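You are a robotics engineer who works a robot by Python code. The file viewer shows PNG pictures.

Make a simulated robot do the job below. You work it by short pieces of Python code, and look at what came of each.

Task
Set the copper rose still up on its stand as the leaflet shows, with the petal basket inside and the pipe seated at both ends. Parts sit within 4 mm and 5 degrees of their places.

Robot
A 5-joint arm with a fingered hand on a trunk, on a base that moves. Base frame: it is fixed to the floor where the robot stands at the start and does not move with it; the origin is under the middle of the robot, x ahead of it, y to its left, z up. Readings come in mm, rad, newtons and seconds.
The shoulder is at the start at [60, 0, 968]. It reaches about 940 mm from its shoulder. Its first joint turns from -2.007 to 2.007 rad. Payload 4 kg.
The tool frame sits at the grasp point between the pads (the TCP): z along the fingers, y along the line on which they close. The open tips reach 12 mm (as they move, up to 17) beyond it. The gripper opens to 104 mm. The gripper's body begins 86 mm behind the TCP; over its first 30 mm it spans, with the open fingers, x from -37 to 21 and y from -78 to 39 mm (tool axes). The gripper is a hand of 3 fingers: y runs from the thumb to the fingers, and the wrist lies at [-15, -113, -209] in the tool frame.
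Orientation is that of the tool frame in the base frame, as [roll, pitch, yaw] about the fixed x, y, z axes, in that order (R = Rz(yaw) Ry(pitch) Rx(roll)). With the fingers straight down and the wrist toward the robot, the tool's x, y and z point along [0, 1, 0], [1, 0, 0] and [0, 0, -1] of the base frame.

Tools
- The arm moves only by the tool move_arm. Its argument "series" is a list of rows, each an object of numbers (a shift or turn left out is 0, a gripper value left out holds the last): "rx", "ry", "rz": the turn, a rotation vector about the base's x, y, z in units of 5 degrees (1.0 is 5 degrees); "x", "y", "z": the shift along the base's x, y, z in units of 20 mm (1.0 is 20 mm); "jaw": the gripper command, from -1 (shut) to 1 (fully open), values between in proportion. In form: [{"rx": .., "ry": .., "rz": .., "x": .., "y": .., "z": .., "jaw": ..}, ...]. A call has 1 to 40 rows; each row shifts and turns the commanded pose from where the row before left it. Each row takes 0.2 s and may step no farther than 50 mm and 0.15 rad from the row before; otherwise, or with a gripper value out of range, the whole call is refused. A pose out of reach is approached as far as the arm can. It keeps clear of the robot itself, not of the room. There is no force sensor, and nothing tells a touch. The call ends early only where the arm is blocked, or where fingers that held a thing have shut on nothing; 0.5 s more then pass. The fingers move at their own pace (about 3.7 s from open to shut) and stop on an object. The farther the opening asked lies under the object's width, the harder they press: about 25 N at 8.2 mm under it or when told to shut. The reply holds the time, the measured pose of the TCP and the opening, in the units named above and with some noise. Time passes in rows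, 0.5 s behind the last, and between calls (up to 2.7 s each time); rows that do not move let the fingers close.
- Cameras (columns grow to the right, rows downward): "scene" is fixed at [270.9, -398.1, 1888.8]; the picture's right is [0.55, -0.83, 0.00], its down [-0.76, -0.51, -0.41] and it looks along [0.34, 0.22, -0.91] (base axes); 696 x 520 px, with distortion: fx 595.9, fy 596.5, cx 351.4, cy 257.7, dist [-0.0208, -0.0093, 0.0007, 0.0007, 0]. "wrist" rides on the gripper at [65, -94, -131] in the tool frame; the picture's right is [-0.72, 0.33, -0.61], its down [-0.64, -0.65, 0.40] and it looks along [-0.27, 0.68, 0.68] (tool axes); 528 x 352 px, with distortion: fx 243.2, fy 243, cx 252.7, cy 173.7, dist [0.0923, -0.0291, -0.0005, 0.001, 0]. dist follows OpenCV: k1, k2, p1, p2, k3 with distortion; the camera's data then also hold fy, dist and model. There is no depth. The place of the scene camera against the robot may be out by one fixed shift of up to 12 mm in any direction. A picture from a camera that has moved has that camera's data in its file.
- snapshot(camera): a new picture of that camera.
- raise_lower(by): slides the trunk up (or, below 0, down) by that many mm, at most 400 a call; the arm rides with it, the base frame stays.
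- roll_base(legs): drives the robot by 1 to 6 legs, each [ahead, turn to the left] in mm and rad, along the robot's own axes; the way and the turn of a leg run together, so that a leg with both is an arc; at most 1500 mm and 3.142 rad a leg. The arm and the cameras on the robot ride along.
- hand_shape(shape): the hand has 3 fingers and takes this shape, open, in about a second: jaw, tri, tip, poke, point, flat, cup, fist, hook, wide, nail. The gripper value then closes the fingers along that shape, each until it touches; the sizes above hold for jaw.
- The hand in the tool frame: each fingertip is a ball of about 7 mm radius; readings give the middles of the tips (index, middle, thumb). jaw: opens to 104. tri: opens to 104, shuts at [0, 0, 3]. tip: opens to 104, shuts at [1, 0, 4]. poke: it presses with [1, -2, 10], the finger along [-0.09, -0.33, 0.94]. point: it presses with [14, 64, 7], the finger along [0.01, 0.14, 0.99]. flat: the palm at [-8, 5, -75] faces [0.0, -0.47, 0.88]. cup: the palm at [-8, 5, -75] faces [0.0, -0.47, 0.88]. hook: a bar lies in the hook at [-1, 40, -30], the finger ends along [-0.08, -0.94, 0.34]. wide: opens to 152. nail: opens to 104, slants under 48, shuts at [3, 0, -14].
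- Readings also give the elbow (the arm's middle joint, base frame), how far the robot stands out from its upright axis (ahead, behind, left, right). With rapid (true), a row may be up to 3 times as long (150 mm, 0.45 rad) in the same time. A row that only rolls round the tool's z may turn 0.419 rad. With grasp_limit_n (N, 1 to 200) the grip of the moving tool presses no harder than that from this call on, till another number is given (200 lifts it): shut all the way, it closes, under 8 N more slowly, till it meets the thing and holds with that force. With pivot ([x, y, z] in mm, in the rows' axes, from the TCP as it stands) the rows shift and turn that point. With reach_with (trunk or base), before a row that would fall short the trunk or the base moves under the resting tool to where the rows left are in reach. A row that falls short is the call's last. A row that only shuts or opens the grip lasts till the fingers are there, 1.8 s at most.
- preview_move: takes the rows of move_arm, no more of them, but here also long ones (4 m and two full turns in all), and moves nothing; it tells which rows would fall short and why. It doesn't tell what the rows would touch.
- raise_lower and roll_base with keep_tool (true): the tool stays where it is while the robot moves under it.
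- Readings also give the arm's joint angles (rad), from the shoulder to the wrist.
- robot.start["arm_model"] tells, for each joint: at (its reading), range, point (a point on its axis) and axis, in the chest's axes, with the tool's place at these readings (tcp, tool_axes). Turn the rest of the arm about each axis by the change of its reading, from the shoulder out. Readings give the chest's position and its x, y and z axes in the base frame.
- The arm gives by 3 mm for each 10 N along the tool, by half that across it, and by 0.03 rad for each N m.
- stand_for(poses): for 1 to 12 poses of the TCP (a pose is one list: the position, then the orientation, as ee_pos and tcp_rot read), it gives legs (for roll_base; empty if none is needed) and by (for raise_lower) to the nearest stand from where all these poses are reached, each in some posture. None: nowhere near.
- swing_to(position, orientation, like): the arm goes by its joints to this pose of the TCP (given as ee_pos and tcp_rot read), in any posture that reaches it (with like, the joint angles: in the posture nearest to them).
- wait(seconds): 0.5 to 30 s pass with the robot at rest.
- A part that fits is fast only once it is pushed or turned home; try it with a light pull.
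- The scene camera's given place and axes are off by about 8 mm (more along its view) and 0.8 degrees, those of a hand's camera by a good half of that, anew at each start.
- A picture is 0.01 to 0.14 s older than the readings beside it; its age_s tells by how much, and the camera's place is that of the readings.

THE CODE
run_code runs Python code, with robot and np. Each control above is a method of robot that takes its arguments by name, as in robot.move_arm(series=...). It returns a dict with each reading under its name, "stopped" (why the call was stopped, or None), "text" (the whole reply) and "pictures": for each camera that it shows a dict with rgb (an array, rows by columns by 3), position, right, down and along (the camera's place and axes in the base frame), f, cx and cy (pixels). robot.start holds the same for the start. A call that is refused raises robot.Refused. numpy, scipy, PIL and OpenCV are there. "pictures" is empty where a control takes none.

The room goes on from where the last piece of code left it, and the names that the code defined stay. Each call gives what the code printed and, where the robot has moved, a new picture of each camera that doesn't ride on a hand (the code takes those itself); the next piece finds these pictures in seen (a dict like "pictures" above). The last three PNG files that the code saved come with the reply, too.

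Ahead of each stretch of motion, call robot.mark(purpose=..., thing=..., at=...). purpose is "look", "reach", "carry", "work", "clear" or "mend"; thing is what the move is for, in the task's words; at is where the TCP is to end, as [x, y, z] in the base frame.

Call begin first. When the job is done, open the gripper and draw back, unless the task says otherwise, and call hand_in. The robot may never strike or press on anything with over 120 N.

Request:
begin()

```text
The code runs in /workdir/runs/start0.
t: 0.0
ee_pos: [264.8, -461.2, 1020.4]
tcp_rot: [-3.141, -0.008, 0.376]
finger_gap: 103.7
shape: jaw
fingertips: [[5.7, 57.1, 3.1], [-11.3, 59.3, 4.0], [0.3, -59.3, 1.9]]
joint angles: [1.185, 0.016, 0.0, 1.881, 0.0, 0.599, 0.012]
elbow: [75.7, -40.1, 1307.2]
trunk travel left (down, up): [-481.0, 509.0]
robot x, y, heading: [-0.7, -0.4, 0.002]
stands out: [301.0, 286.0, 326.0, 539.0]
chest position: [0.5, 0.3, 967.1]
chest axes: [[1.0, 0.0, 0.0], [0.0, 1.0, 0.0], [0.0, 0.0, 1.0]]
at 0 s; pictures: scene
```

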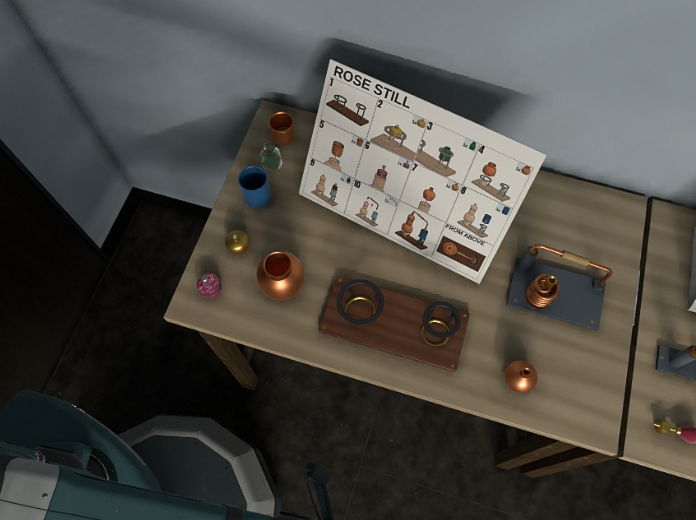

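```python
import cv2, json
from PIL import Image
print({k:v for k,v in robot.start.items() if k not in('pictures','text')})
s=robot.snapshot(camera='scene'); w=robot.snapshot(camera='wrist')
print(s.keys())
S=s['pictures']['scene']; W=w['pictures']['wrist']
print({k:v for k,v in S.items() if k!='rgb'});print({k:v for k,v in W.items() if k!='rgb'})
def crop(p,box,sc,name):
    im=Image.fromarray(p['rgb'] if isinstance(p,dict) else p).crop(box); im=im.resize((int(im.width*sc),int(im.height*sc)),Image.BICUBIC); im.save(name)
crop(S,(290,50,555,290),5,'a.png'); crop(S,(150,90,480,390),4,'b.png'); crop(W,(0,0,528,352),2,'c.png')
```

```text
{'stopped': None, 't': 0.0, 'ee_pos': [264.8, -461.2, 1020.4], 'tcp_rot': [-3.141, -0.008, 0.376], 'finger_gap': 103.7, 'shape': 'jaw', 'fingertips': [[5.7, 57.1, 3.1], [-11.3, 59.3, 4.0], [0.3, -59.3, 1.9]], 'joint angles': [1.185, 0.016, 0.0, 1.881, 0.0, 0.599, 0.012], 'elbow': [75.7, -40.1, 1307.2], 'trunk travel left (down, up)': [-481.0, 509.0], 'robot x, y, heading': [-0.7, -0.4, 0.002], 'stands out': [301.0, 286.0, 326.0, 539.0], 'chest position': [0.5, 0.3, 967.1], 'chest axes': [[1.0, 0.0, 0.0], [0.0, 1.0, 0.0], [0.0, 0.0, 1.0]], 'arm_model': {'at': [1.18455, 0.01518, 0.0, 1.88146, 0.0, 0.59917, 0.01257], 'range': [[-1.95477, 1.95477], [-0.31416, 2.70526], [0.0, 0.0], [0.03491, 2.56563], [0.0, 0.0], [-2.00713, 2.00713], [-3.00197, 3.00197]], 'point': [[60.0, 0.0, -99.9], [60.0, 0.0, 0.1], [60.6, -1.4, 101.9], [76.0, -39.4, 338.8], [121.1, -150.1, 337.9], [207.1, -361.7, 260.7], [223.0, -400.7, 204.8]], 'axis': [[0.0, 0.0, -1.0], [0.9263, 0.3768, 0.0], [0.0, 0.0, 0.0], [0.9263, 0.3768, 0.0], [0.0, 0.0, 0.0], [0.9263, 0.3768, 0.0], [0.2267, -0.5574, -0.7987]], 'slides': [False, False, False, False, False, False, False], 'tcp': [264.3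, -461.1, 51.6], 'tool_axes': [[0.93, 0.3674, 0.0076], [0.3674, -0.9301, -0.0001], [0.007, 0.0029, -1.0]]}}
dict_keys(['stopped', 'text', 'taken', 'pictures'])
{'position': array([ 270.9, -398.1, 1888.8]), 'right': array([ 0.5538, -0.8327,  0.    ]), 'down': array([-0.7611, -0.5062, -0.4055]), 'along': array([ 0.3376,  0.2246, -0.9141]), 'f': 595.9, 'cx': 351.4, 'cy': 257.7, 'fy': 596.5, 'dist': array([-0.0208, -0.0093,  0.0007,  0.0007,  0.    ]), 'model': 'radial', 'age_s': 0.084}
{'position': array([ 288.8, -351.7, 1151.7]), 'right': array([-0.5538, -0.5689,  0.608 ]), 'down': array([-0.8326,  0.3737, -0.4087]), 'along': array([ 0.0053, -0.7326, -0.6806]), 'f': 243.2, 'cx': 252.7, 'cy': 173.7, 'fy': 243.0, 'dist': array([ 0.0923, -0.0291, -0.0005,  0.001 ,  0.    ]), 'model': 'radial', 'age_s': 0.017}
at 0 s; pictures: a.png, b.png, c.png
```

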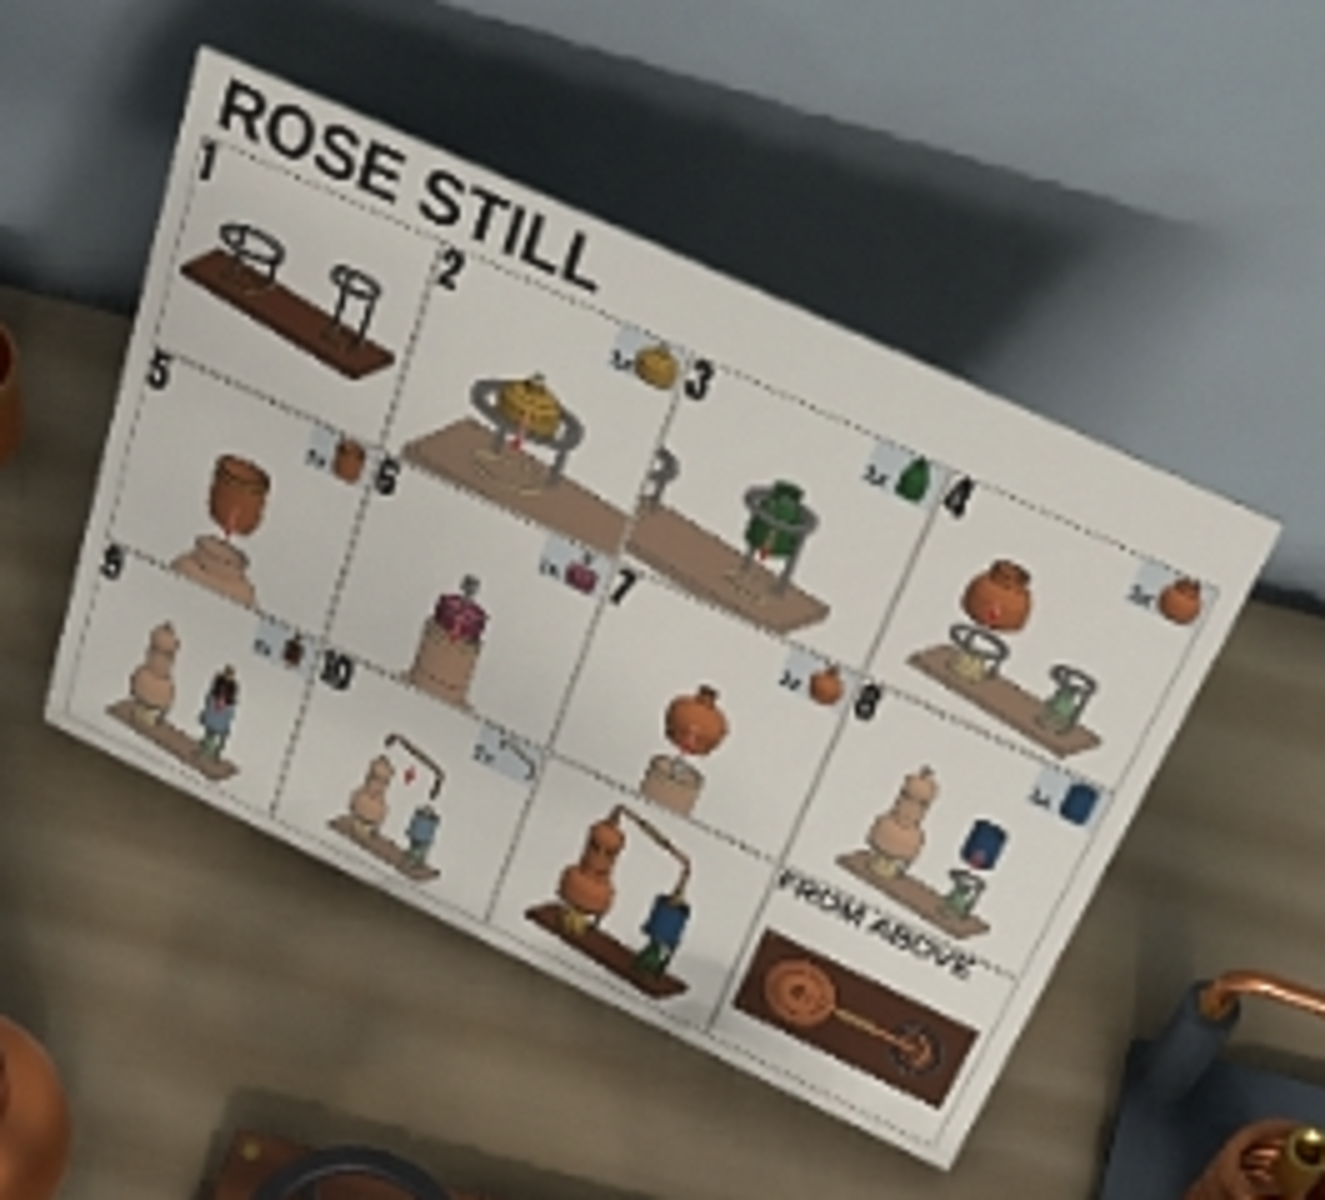

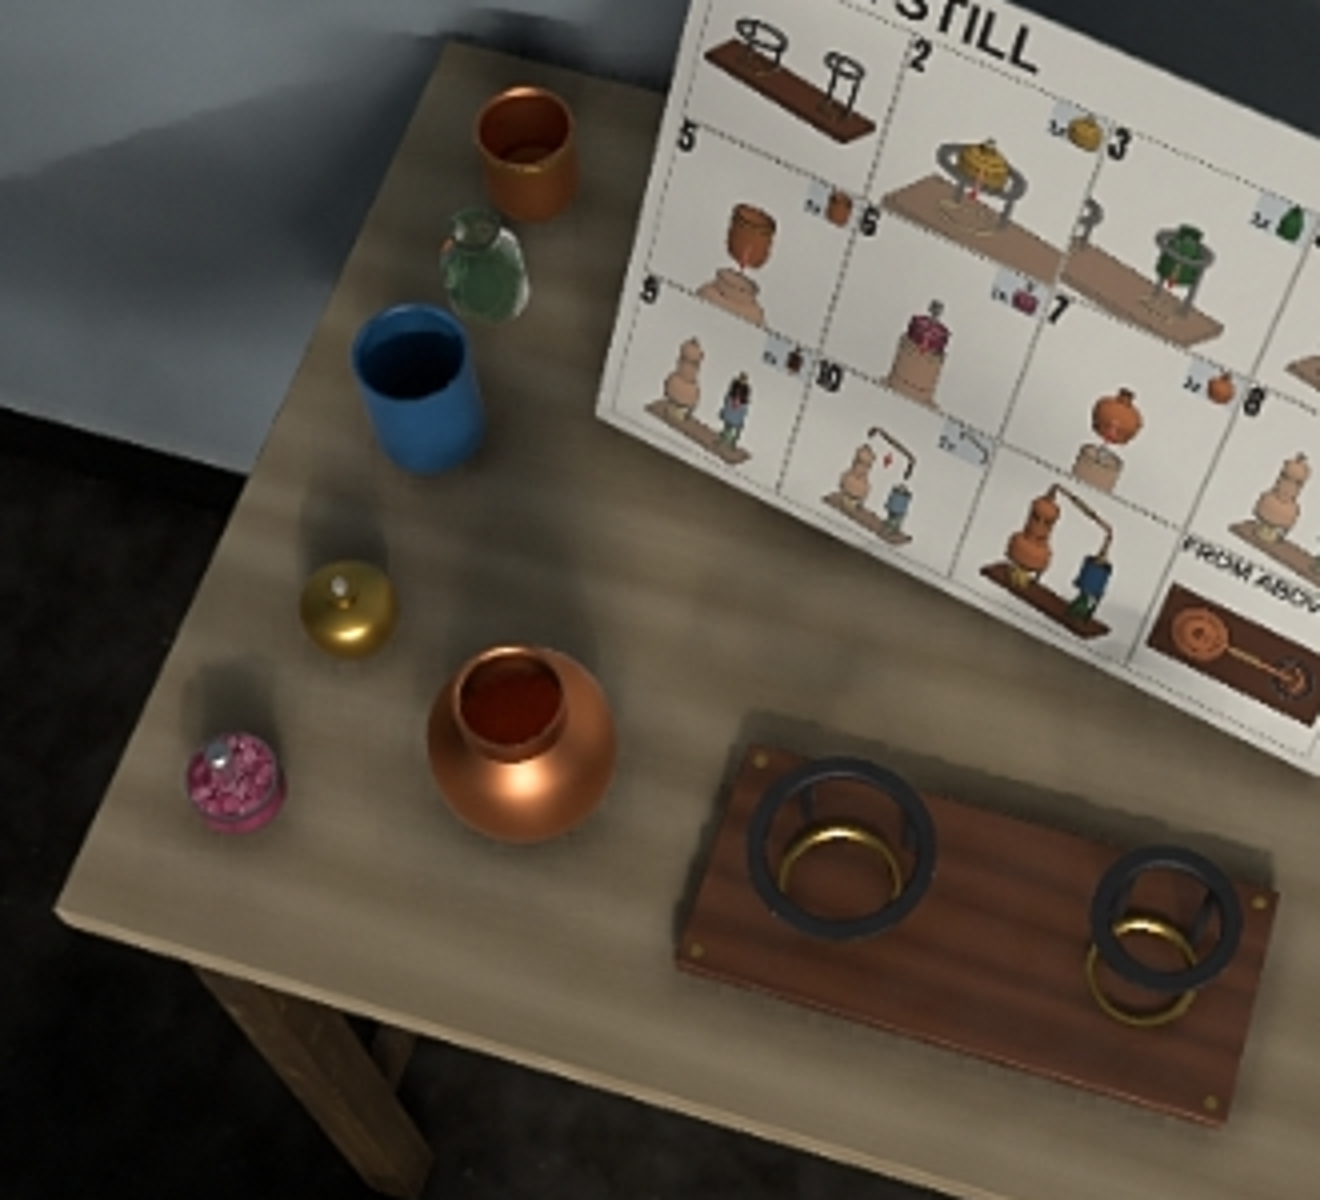

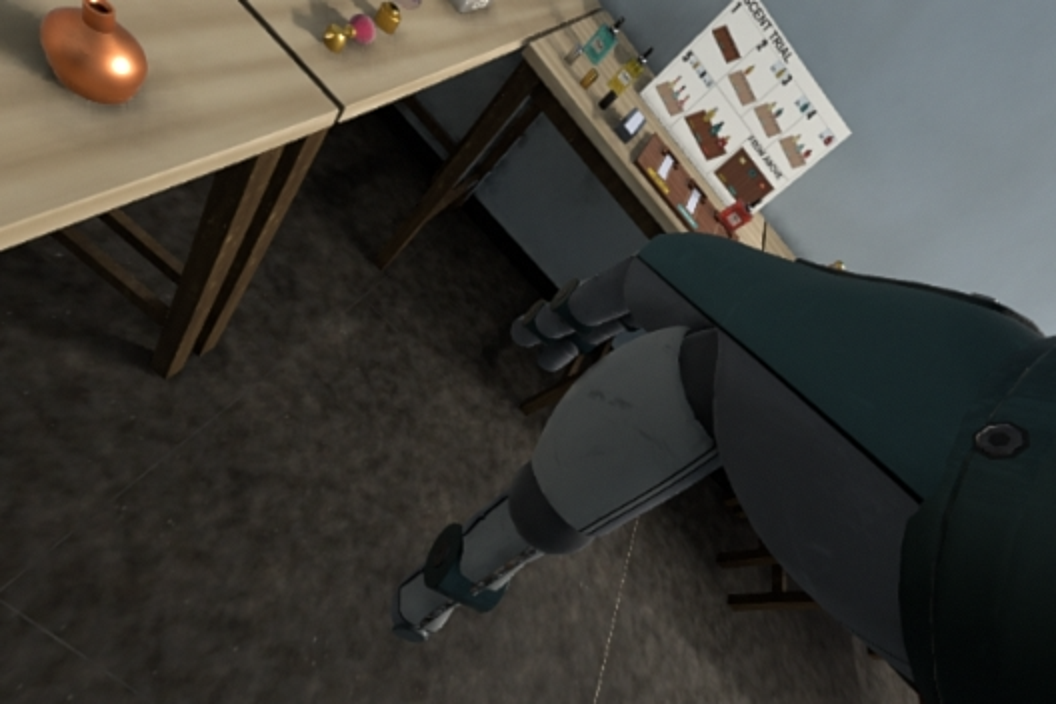

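```python
def avg(cam,n=12):
    ps=[robot.snapshot(camera=cam)['pictures'][cam] for i in range(n)]
    p=dict(ps[0]); p['rgbf']=np.mean([q['rgb'].astype(float) for q in ps],0); p['rgb']=np.clip(p['rgbf']+.5,0,255).astype(np.uint8)
    for k in('position','right','down','along'): p[k]=np.mean([q[k] for q in ps],0)
    return p
S0=avg('scene',20); W0=avg('wrist',10)
from PIL import ImageDraw
def crop(p,box,sc,name,gam=1.0,pts=None,lines=None,grid=10):
    a=p['rgbf'] if 'rgbf' in p else p['rgb'].astype(float)
    a=(255*(a/255)**gam)
    x0,y0,x1,y1=box
    a=cv2.resize(a[y0:y1,x0:x1].astype(np.float32),None,fx=sc,fy=sc,interpolation=cv2.INTER_LANCZOS4)
    im=Image.fromarray(np.clip(a,0,255).astype(np.uint8)); d=ImageDraw.Draw(im)
    T=lambda u,v:((u-x0+.5)*sc,(v-y0+.5)*sc)
    if grid:
        for u in range((x0//grid+1)*grid,x1,grid):
            X=T(u,0)[0]; d.line([(X,0),(X,8)],fill=(255,255,0)); d.text((X+2,8),str(u),fill=(255,255,0))
        for v in range((y0//grid+1)*grid,y1,grid):
            Y=T(0,v)[1]; d.line([(0,Y),(8,Y)],fill=(255,255,0)); d.text((10,Y-5),str(v),fill=(255,255,0))
    for L in (lines or []):
        d.line([T(*q) for q in L],fill=(0,255,0),width=1)
    for q in (pts if pts is not None else []):
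        X,Y=T(*q); d.ellipse([X-2,Y-2,X+2,Y+2],fill=(255,0,0))
    if name: im.save(name)
    return im
crop(S0,(490,230,630,400),8,'a.png',.75); crop(S0,(310,265,480,380),8,'b.png',.7)
src=np.float32([[330,59],[546,154.5],[479.5,283.5],[298.5,193.5]]); dst=np.float32([[0,0],[1500,0],[1500,1060],[0,1060]])
Image.fromarray(np.clip(cv2.warpPerspective(S0['rgbf'].astype(np.float32),cv2.getPerspectiveTransform(src,dst),(1500,1060),flags=cv2.INTER_LANCZOS4),0,255).astype(np.uint8)).save('c.png')
```

```text
at 0 s; pictures: a.png, b.png, c.png
```

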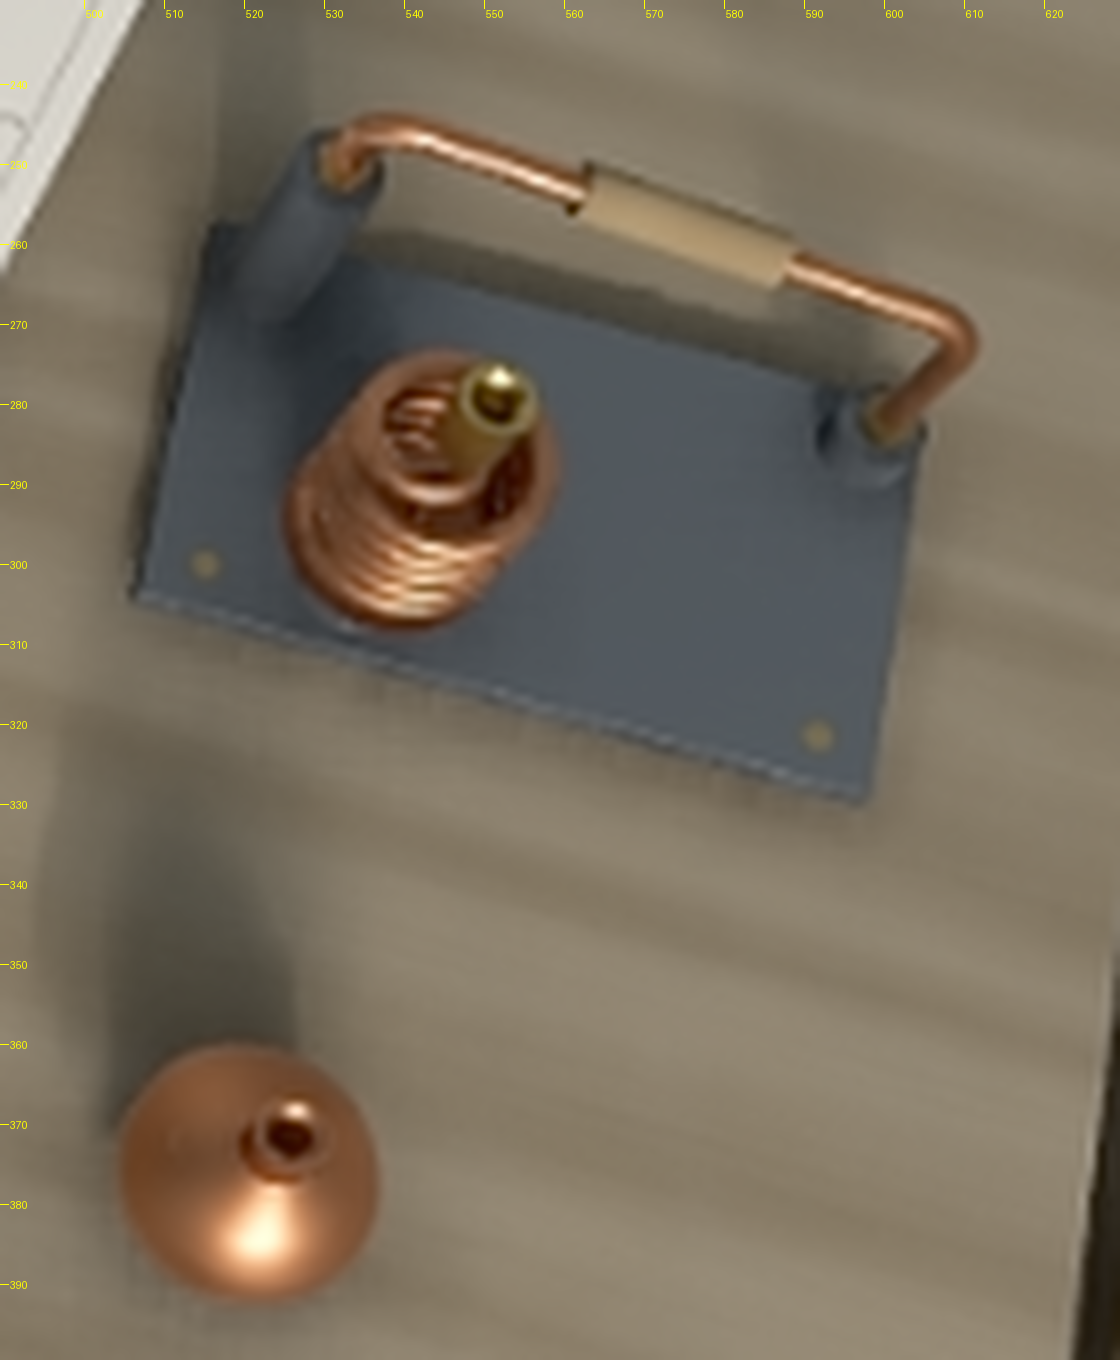

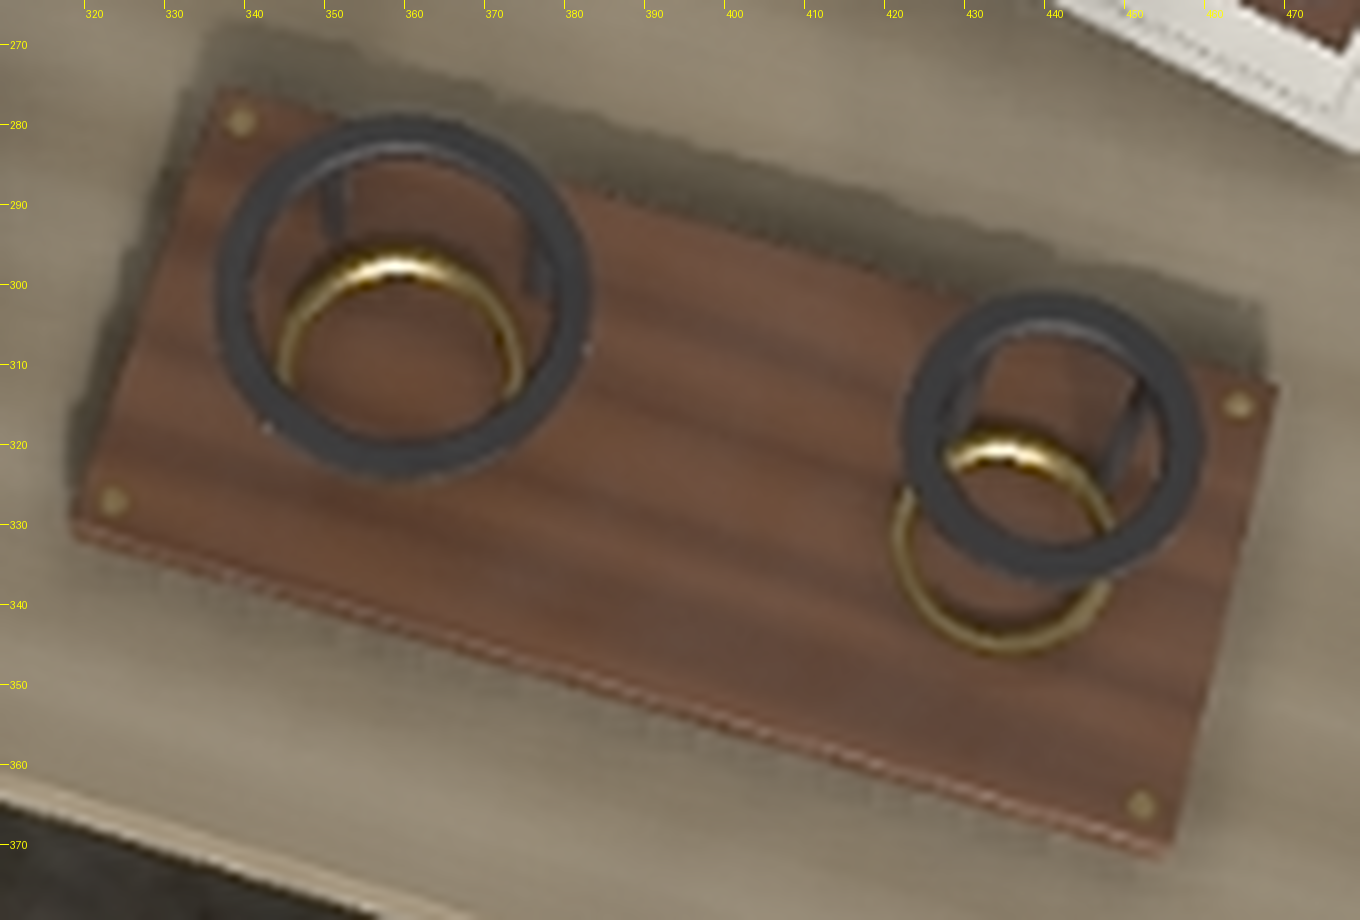

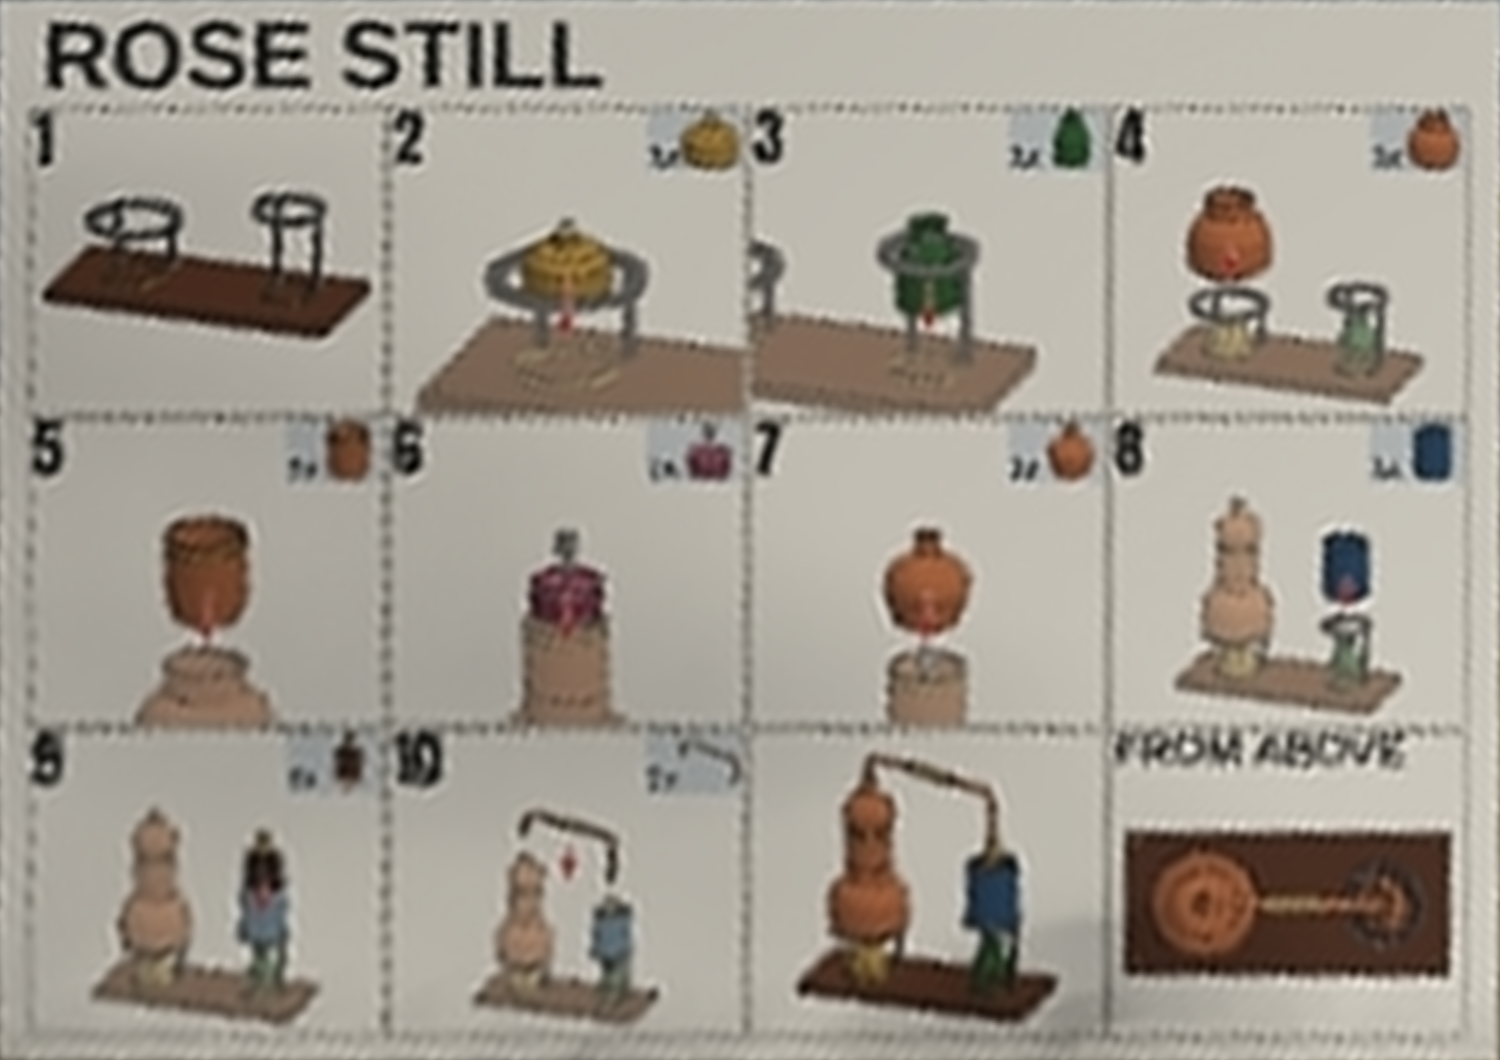

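```python
crop(S0,(225,100,305,215),10,'a.png',.65); crop(S0,(185,220,315,310),10,'b.png',.65); crop(W0,(0,0,230,130),6,'c.png',.8)
def Kd(p): return np.array([[p['f'],0,p['cx']],[0,p['fy'],p['cy']],[0,0,1.]]),np.array(p['dist'],float)
def Rc(p):
    M=np.array([p['right'],p['down'],p['along']],float).T
    U,_,V=np.linalg.svd(M); return U@V
def ray(p,uv):
    K,d=Kd(p); q=cv2.undistortPointsIter(np.array(uv,float).reshape(-1,1,2),K,d,None,None,(3,50,1e-9)).reshape(-1,2)
    r=np.c_[q,np.ones(len(q))]@Rc(p).T; r/=np.linalg.norm(r,axis=1)[:,None]
    return r[0] if np.ndim(uv)==1 else r
def proj(p,X):
    X=np.array(X,float); Y=(X.reshape(-1,3)-p['position'])@Rc(p)
    x=Y[:,0]/Y[:,2]; y=Y[:,1]/Y[:,2]; k1,k2,p1,p2,k3=p['dist']; r2=np.minimum(x*x+y*y,3.5); g=1+k1*r2+k2*r2*r2
    u=p['f']*(x*g+2*p1*x*y+p2*(r2+2*x*x))+p['cx']; v=p['fy']*(y*g+p1*(r2+2*y*y)+2*p2*x*y)+p['cy']
    o=np.c_[u,v]; return o[0] if X.ndim==1 else o
def onz(p,uv,z):
    r=ray(p,uv); return p['position']+r*((z-p['position'][2])/r[...,2])[...,None]
def tri(obs):
    A=np.zeros((3,3));b=np.zeros(3)
    for p,uv in obs:
        r=ray(p,uv);M=np.eye(3)-np.outer(r,r);A+=M;b+=M@p['position']
    X=np.linalg.solve(A,b); return X,[np.round(proj(p,X)-uv,1) for p,uv in obs]
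np.set_printoptions(precision=2,suppress=True,linewidth=160)
print(tri([(S0,(618,455)),(W0,(168,55))]))
for z in (720,750,780,800): print(z,onz(S0,[(164,318),(618,455),(262,99),(647,196)],z),onz(W0,[(0,114),(168,55)],z))
```

```text
(array([ 619.81, -742.22,  770.57]), [array([0.8, 4.7]), array([-3.4, -2.8])])
720 [[ 375.97  135.34  720.  ]
 [ 642.66 -753.    720.  ]
 [ 934.23  305.23  720.  ]
 [1199.99 -582.89  720.  ]] [[ 559.1  -447.29  720.  ]
 [ 655.69 -798.68  720.  ]]
750 [[ 373.27  121.65  750.  ]
 [ 633.12 -743.89  750.  ]
 [ 917.21  287.17  750.  ]
 [1176.15 -578.14  750.  ]] [[ 540.32 -440.65  750.  ]
 [ 630.19 -767.62  750.  ]]
780 [[ 370.58  107.96  780.  ]
 [ 623.58 -734.78  780.  ]
 [ 900.18  269.12  780.  ]
 [1152.3  -573.4   780.  ]] [[ 521.53 -434.01  780.  ]
 [ 604.7  -736.56  780.  ]]
800 [[ 368.78   98.83  800.  ]
 [ 617.22 -728.71  800.  ]
 [ 888.83  257.09  800.  ]
 [1136.4  -570.24  800.  ]] [[ 509.01 -429.58  800.  ]
 [ 587.7  -715.85  800.  ]]
at 0 s; pictures: a.png, b.png, c.png
```

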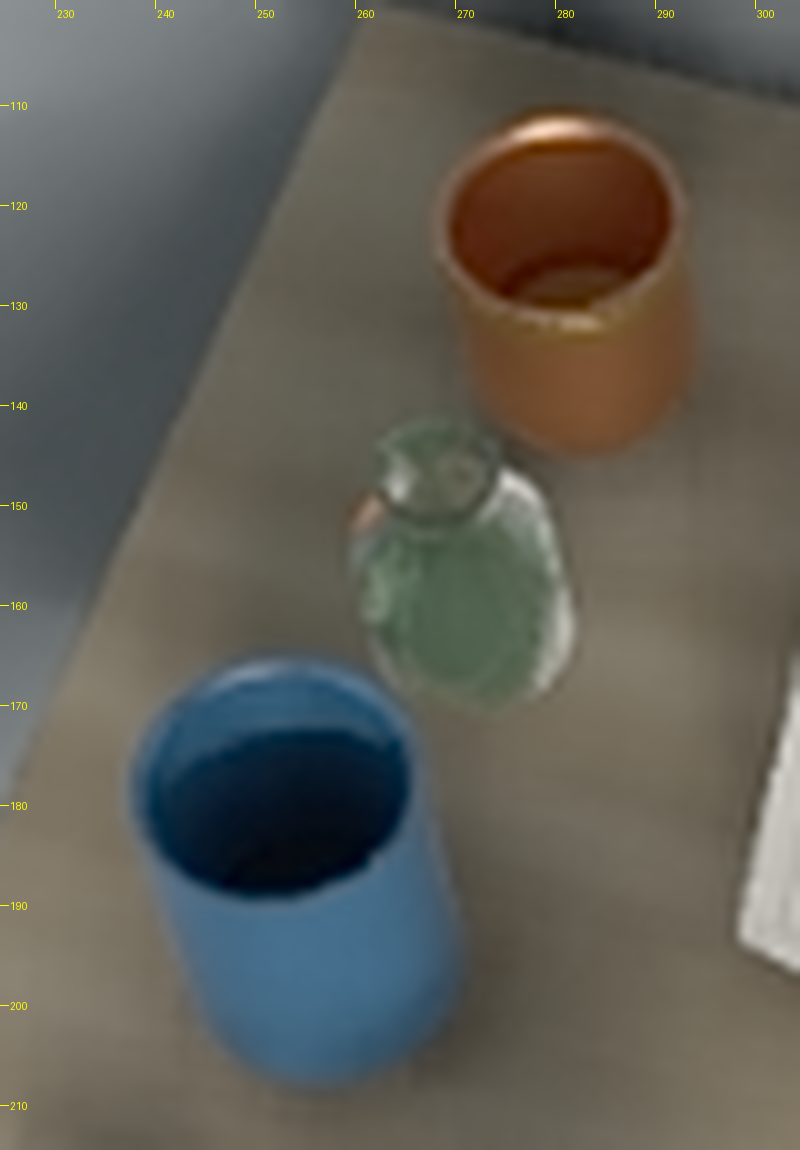

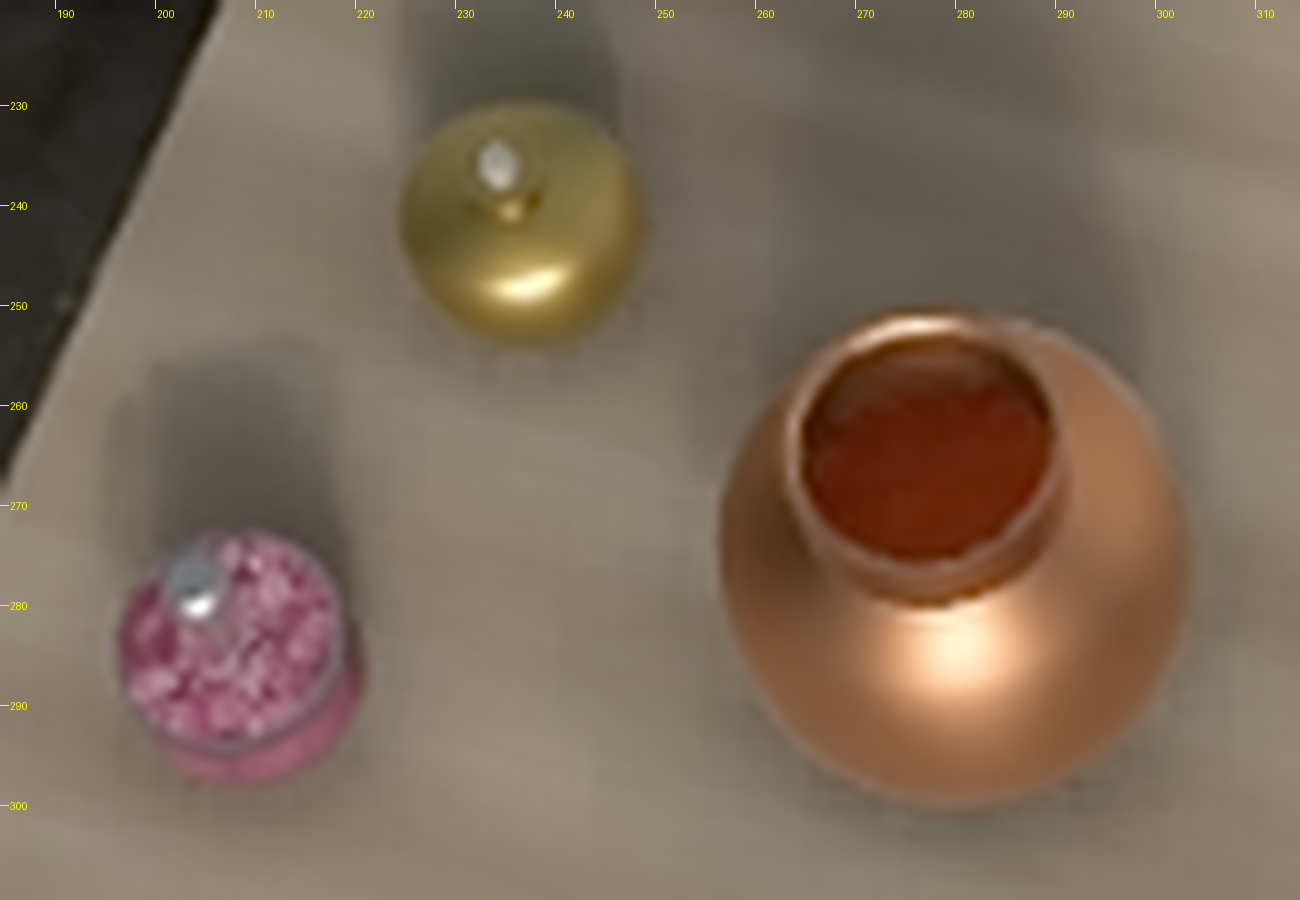

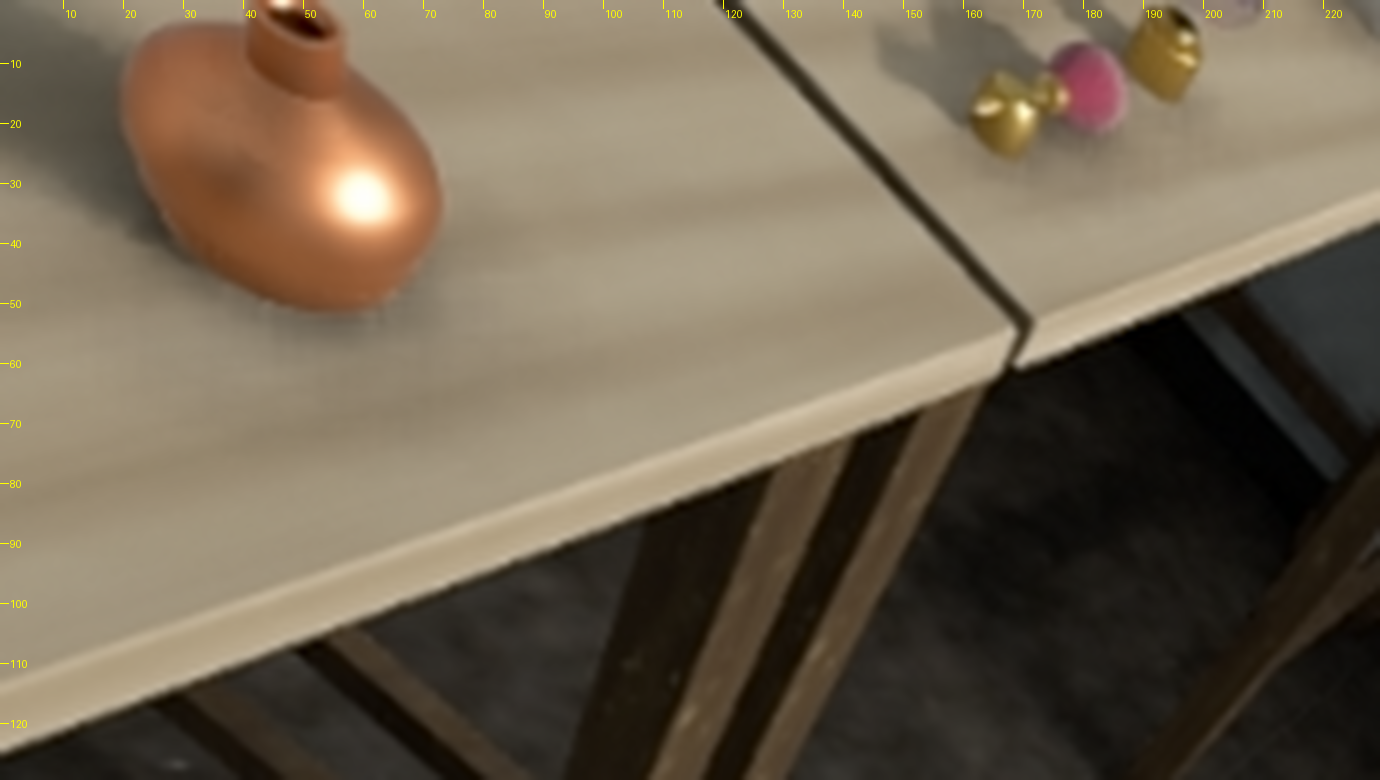

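```python
ZT=765
def vert(p,base_uv,top_uv,z0):
    B=onz(p,base_uv,z0); zs=np.arange(0,300,.5)
    e=np.linalg.norm(proj(p,B+zs[:,None]*[0,0,1])-top_uv,axis=1); i=e.argmin()
    return B,zs[i],e[i], np.dot(B-p['position'],p['along'])/p['f']
for n,b,t,z in [('burner',(236.8,243.2),(234.2,235.5),ZT),('basket',(210,287),(203.8,277.5),ZT),('pot',(282,279.5),(276.8,264),ZT),('tub',(256.5,195.5),(251.8,177.5),ZT),('flask',(271.7,161.5),(268,146.7),ZT),('col',(283,136),(280.5,121.7),ZT),('ringA',(359.5,311),(360,301.3),ZT+12),('ringB',(435,332.5),(441,318.5),ZT+12),('dome',(517,379),(525.7,371.5),ZT),('coil',(538,297),(551.7,279),ZT+5),('pipeL',(523,265),(532,250),ZT+5),('pipeR',(597,286),(600,281),ZT+5)]:
    print(n,vert(S0,b,t,z))
print(onz(S0,[(339.6,279.6),(464.3,315.1),(452.2,365.1),(323.7,327.1)],ZT+12))
print(onz(S0,[(298.5,193.5),(479.5,283.5)],ZT))
print(w['text']); print(w['taken'])
print([robot.snapshot(camera='wrist')['pictures']['wrist']['position'] for i in range(4)])
print([m for m in dir(robot) if not m.startswith('_')])
```

```text
burner (array([581.04,  95.61, 765.  ]), np.float64(35.5), np.float64(0.5150792084581369), np.float64(2.0856782474039153))
basket (array([473.74,  80.3 , 765.  ]), np.float64(52.5), np.float64(0.43008301967070955), np.float64(2.019118948525559))
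pot (array([567.64, -31.41, 765.  ]), np.float64(80.5), np.float64(0.7415630191507318), np.float64(2.030211785121503))
tub (array([694.76, 130.72, 765.  ]), np.float64(73.5), np.float64(0.4935363755455226), np.float64(2.163340630081276))
flask (array([782.59, 155.31, 765.  ]), np.float64(57.5), np.float64(0.4356702988599063), np.float64(2.2223660639486056))
col (array([851.59, 174.89, 765.  ]), np.float64(53.0), np.float64(0.018275687946768985), np.float64(2.268840537746017))
ringA (array([ 595.13, -201.51,  777.  ]), np.float64(56.0), np.float64(0.1348223671147794), np.float64(1.9632689639812164))
ringB (array([ 639.45, -347.11,  777.  ]), np.float64(86.5), np.float64(0.16085833676516953), np.float64(1.9334981917341838))
dome (array([ 650.61, -522.45,  765.  ]), np.float64(61.5), np.float64(0.025546102025785496), np.float64(1.8921416009575256))
coil (array([ 819.24, -481.24,  770.  ]), np.float64(93.5), np.float64(0.9034098324411446), np.float64(1.9955426409917614))
pipeL (array([ 864.97, -424.46,  770.  ]), np.float64(71.5), np.float64(0.8153365802103456), np.float64(2.042849890980119))
pipeR (array([ 906.7 , -570.28,  770.  ]), np.float64(21.5), np.float64(1.510891790422832), np.float64(2.01152523067964))
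[[ 628.4  -131.83  777.  ]
 [ 701.72 -377.06  777.  ]
 [ 602.29 -406.59  777.  ]
 [ 529.17 -161.69  777.  ]]
[[ 749.14   57.77  765.  ]
 [ 782.14 -369.63  765.  ]]
taken

[array([ 288.8, -351.7, 1151.7]), array([ 288.8, -351.7, 1151.7]), array([ 288.8, -351.7, 1151.7]), array([ 288.8, -351.7, 1151.7])]
['Refused', 'start']
at 0 s; pictures: none, as the robot has not moved
```

```python
from scipy.spatial.transform import Rotation as Rot
from scipy.optimize import least_squares
from scipy.interpolate import CubicSpline, PchipInterpolator
A_T=np.array([0,.6018,.7987]); A_T/=np.linalg.norm(A_T); W_T=np.array([-15.1,-113.4,-209.2])
RD=np.array([[0,1,0],[1,0,0],[0,0,-1.]]).T
def R0(tilt,roll):  # tilt deg: fingers swing outward/up ; roll deg about the wrist axis
    return Rot.from_euler('y',-tilt,degrees=True).as_matrix()@RD@Rot.from_rotvec(A_T*np.radians(roll)).as_matrix()
def Rz(a): return Rot.from_euler('z',a).as_matrix()
last=robot.start
def shoulder(r=None):
    x,y,h=(r or last)['robot x, y, heading']; return np.array([x+60*np.cos(h),y+60*np.sin(h)])
SH=np.array([60.,0])
def ori(p,tilt=0,roll=0,sh=None):
    sh=SH if sh is None else sh
    r0=R0(tilt,roll); off=-(r0@W_T)[1]; d=np.array(p[:2])-sh
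    az=np.arctan2(d[1],d[0])-np.arcsin(off/np.linalg.norm(d)); return Rz(az)@r0
def pose(r=None):
    r=r or last; return np.array(r['ee_pos'],float),Rot.from_euler('xyz',r['tcp_rot']).as_matrix()
cmd={'p':pose()[0],'R':pose()[1],'tr':np.array([0.,0.])}
def jawv(g): return float(np.clip(g/104*2-1,-1,1))
def plan(wps,step=35,astep=6,ease=True,smooth=True):
    Q=[np.r_[cmd['p'],cmd['tr']]]
    for q in wps:
        q=np.array(q,float); Q.append(np.r_[q,Q[-1][3:]] if len(q)==3 else q)
    Q=np.array(Q); dl=lambda D:np.maximum(np.linalg.norm(D[:,:3],axis=1)/step,np.linalg.norm(D[:,3:],axis=1)/astep)
    s=np.r_[0,np.cumsum(dl(np.diff(Q,axis=0))+1e-9)]
    ss=np.linspace(0,s[-1],600)
    F=PchipInterpolator(s,Q)(ss) if smooth else np.array([np.interp(ss,s,Q[:,i]) for i in range(5)]).T
    L=np.r_[0,np.cumsum(dl(np.diff(F,axis=0))+1e-12)]
    n=max(1,int(np.ceil(L[-1]+(1.0 if ease and L[-1]>1.5 else 0)-1e-6))); wv=np.ones(n)
    if ease and L[-1]>1.5: wv[0]=.55; wv[-1]=.45
    t=np.cumsum(wv)/wv.sum()*L[-1]
    return np.array([np.interp(t,L,F[:,i]) for i in range(5)]).T
def torows(P,gap=None):
    p,R=cmd['p'],cmd['R']; rows=[]
    for q in P:
        Rn=ori(q[:3],q[3],q[4]); rv=Rot.from_matrix(Rn@R.T).as_rotvec()/np.radians(5); d=(q[:3]-p)/20
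        row=dict(x=d[0],y=d[1],z=d[2],rx=rv[0],ry=rv[1],rz=rv[2]); row={k:float(v) for k,v in row.items()}
        if gap is not None: row['jaw']=jawv(gap)
        rows.append(row); p,R=q[:3].copy(),Rn
    return rows,p,R
LOG=[]
def show(r):
    p,R=pose(r)
    print('stop:',r['stopped'],'t',r['t'],'pos',p,'err',p-cmd['p'],'rot err deg',np.degrees(Rot.from_matrix(R@cmd['R'].T).as_rotvec()),'gap',r['finger_gap'],'tips',r['fingertips'],'q',r['joint angles'],'chest',r['chest position'],'base',r['robot x, y, heading'])
def go(wps,gap=None,step=35,astep=6,smooth=True,**kw):
    global last
    P=plan(wps,step,astep,smooth=smooth); rows,p,R=torows(P,gap)
    last=robot.move_arm(series=rows,**kw); cmd.update(p=p,R=R,tr=P[-1,3:].copy()); LOG.append((dict(cmd),last)); show(last); return last
def prev(wps,**kw):
    rows,_,_=torows(plan(wps,**kw)); print(len(rows),robot.preview_move(series=rows)['text'])
V={}
def look(name,n=6):
    p=avg('wrist',n); p['read']={k:v for k,v in last.items() if k!='pictures'}; p['cmd']=dict(cmd); V[name]=p; return p
look('w0',10)
prev([(490,-340,900)])
robot.mark(purpose='reach',thing='burner',at=[581,96,795])
r=go([(490,-340,900)],gap=30); print(r['text'])
crop(look('w1'),(0,0,528,352),3,'a.png',.8,grid=20)
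```

```text
10 every row is in reach
fingertips at the last pose, as now bent (base frame): [[538.0, -372.0, 896.0], [528.0, -386.0, 895.0], [444.0, -302.0, 897.0]]
stop: None t 2.5 pos [ 489.7 -341.1  898.3] err [-0.3 -1.1 -1.7] rot err deg [ 0.1   0.03 -0.3 ] gap 29.7 tips [[6.4, 21.7, 3.7], [-10.5, 22.2, 4.0], [-0.3, -23.2, 2.6]] q [0.698, 0.269, 0.0, 1.927, 0.0, 0.3, 0.003] chest [0.5, 0.3, 967.1] base [-0.7, -0.4, 0.002]
t: 2.5
ee_pos: [489.7, -341.1, 898.3]
tcp_rot: [-3.14, -0.001, 0.869]
finger_gap: 29.7
shape: jaw
fingertips: [[6.4, 21.7, 3.7], [-10.5, 22.2, 4.0], [-0.3, -23.2, 2.6]]
joint angles: [0.698, 0.269, 0.0, 1.927, 0.0, 0.3, 0.003]
elbow: [157.6, -77.9, 1285.1]
joints allow a turn about the tool's z of: [0.0, 0.0]
trunk travel left (down, up): [-481.0, 509.0]
robot x, y, heading: [-0.7, -0.4, 0.002]
stands out: [537.0, 286.0, 326.0, 395.0]
chest position: [0.5, 0.3, 967.1]
chest axes: [[1.0, 0.0, 0.0], [0.0, 1.0, 0.0], [0.0, 0.0, 1.0]]
at 2 s; pictures: scene, a.png
```

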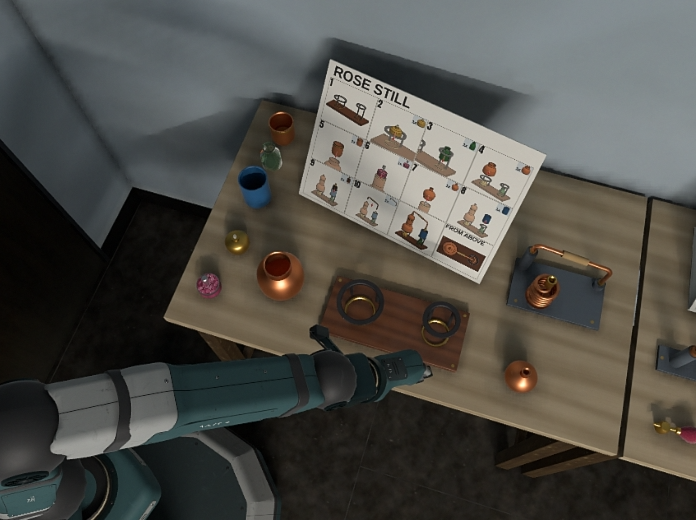

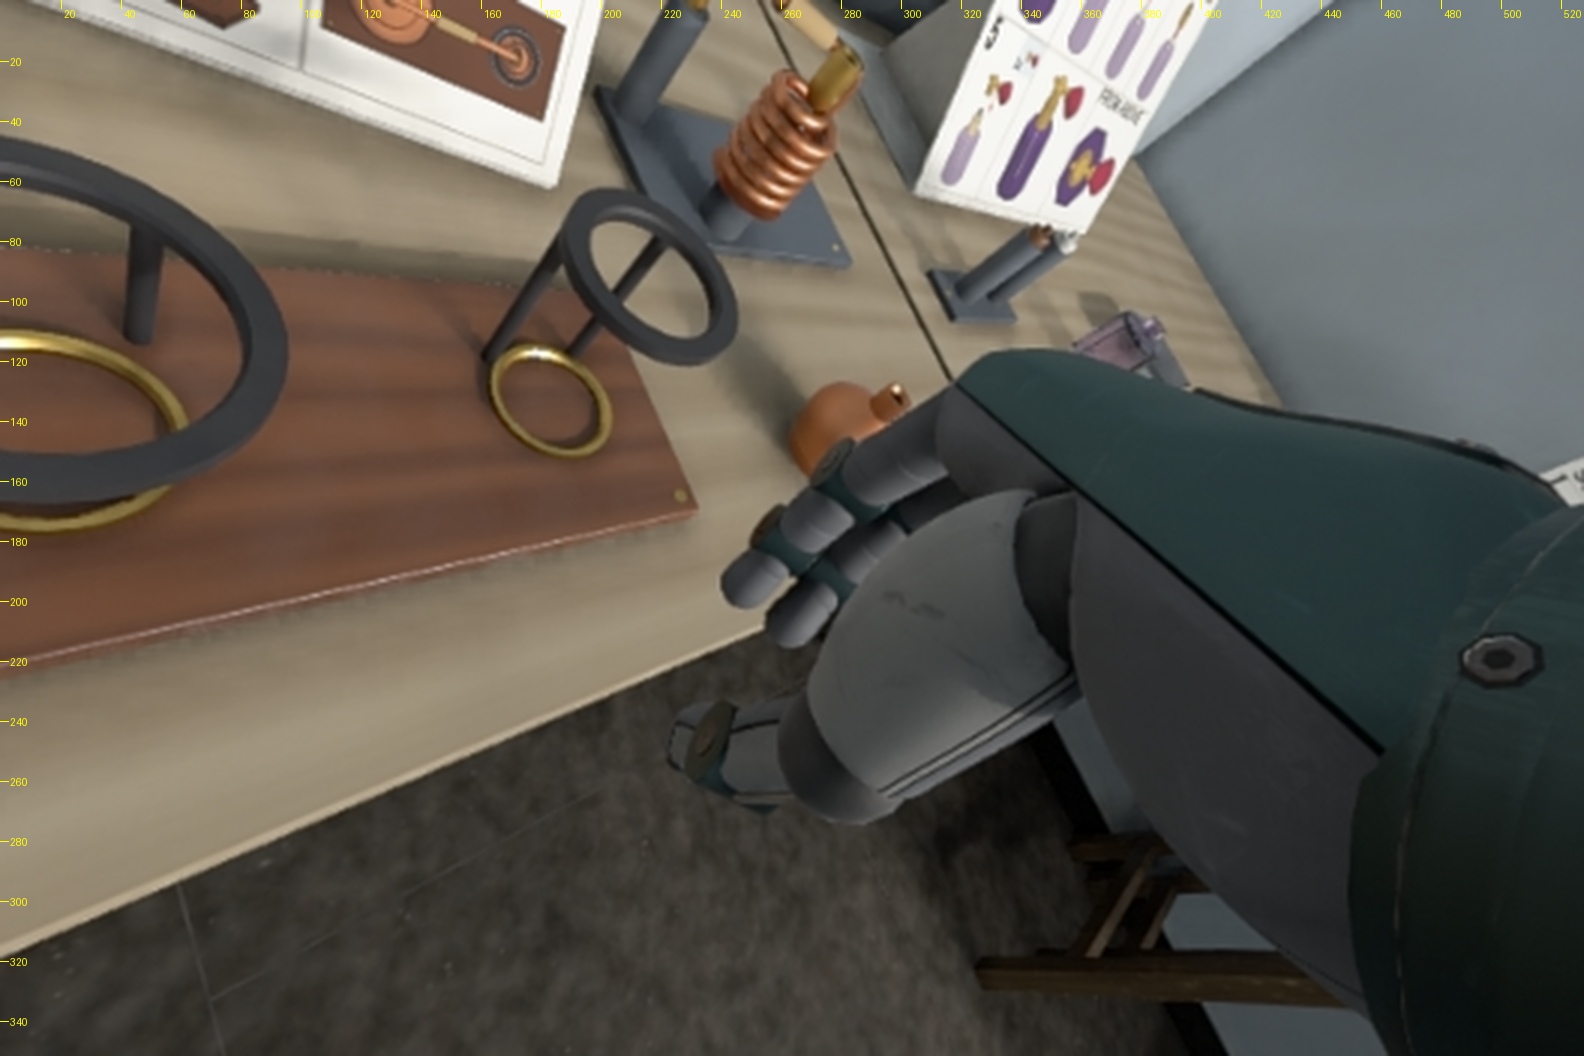

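```python
S1=avg('scene',6)
r=go([(490,-160,900)]); crop(look('w2'),(0,0,528,352),3,'a.png',.8,grid=20)
r=go([(480,40,900)]); crop(look('w3'),(0,0,528,352),3,'b.png',.8,grid=20)
```

```text
stop: None t 4.4 pos [ 491.5 -161.9  899.4] err [ 1.5 -1.9 -0.6] rot err deg [-0.11 -0.12 -0.04] gap 29.6 tips [[6.4, 21.7, 3.7], [-10.5, 22.2, 4.0], [-0.3, -23.2, 2.6]] q [0.389, 0.035, 0.0, 2.227, 0.0, 0.23, 0.0] chest [0.6, 0.3, 967.1] base [-0.7, -0.4, 0.002]
stop: None t 6.4 pos [479.8  41.2 897.6] err [-0.2  1.2 -2.4] rot err deg [-0.01  0.21  0.06] gap 29.6 tips [[6.4, 21.7, 3.7], [-10.5, 22.2, 4.0], [-0.3, -23.2, 2.6]] q [-0.061, -0.068, 0.0, 2.347, 0.0, 0.22, 0.003] chest [0.5, 0.4, 967.1] base [-0.7, -0.4, 0.002]
at 6 s; pictures: scene, a.png, b.png
```

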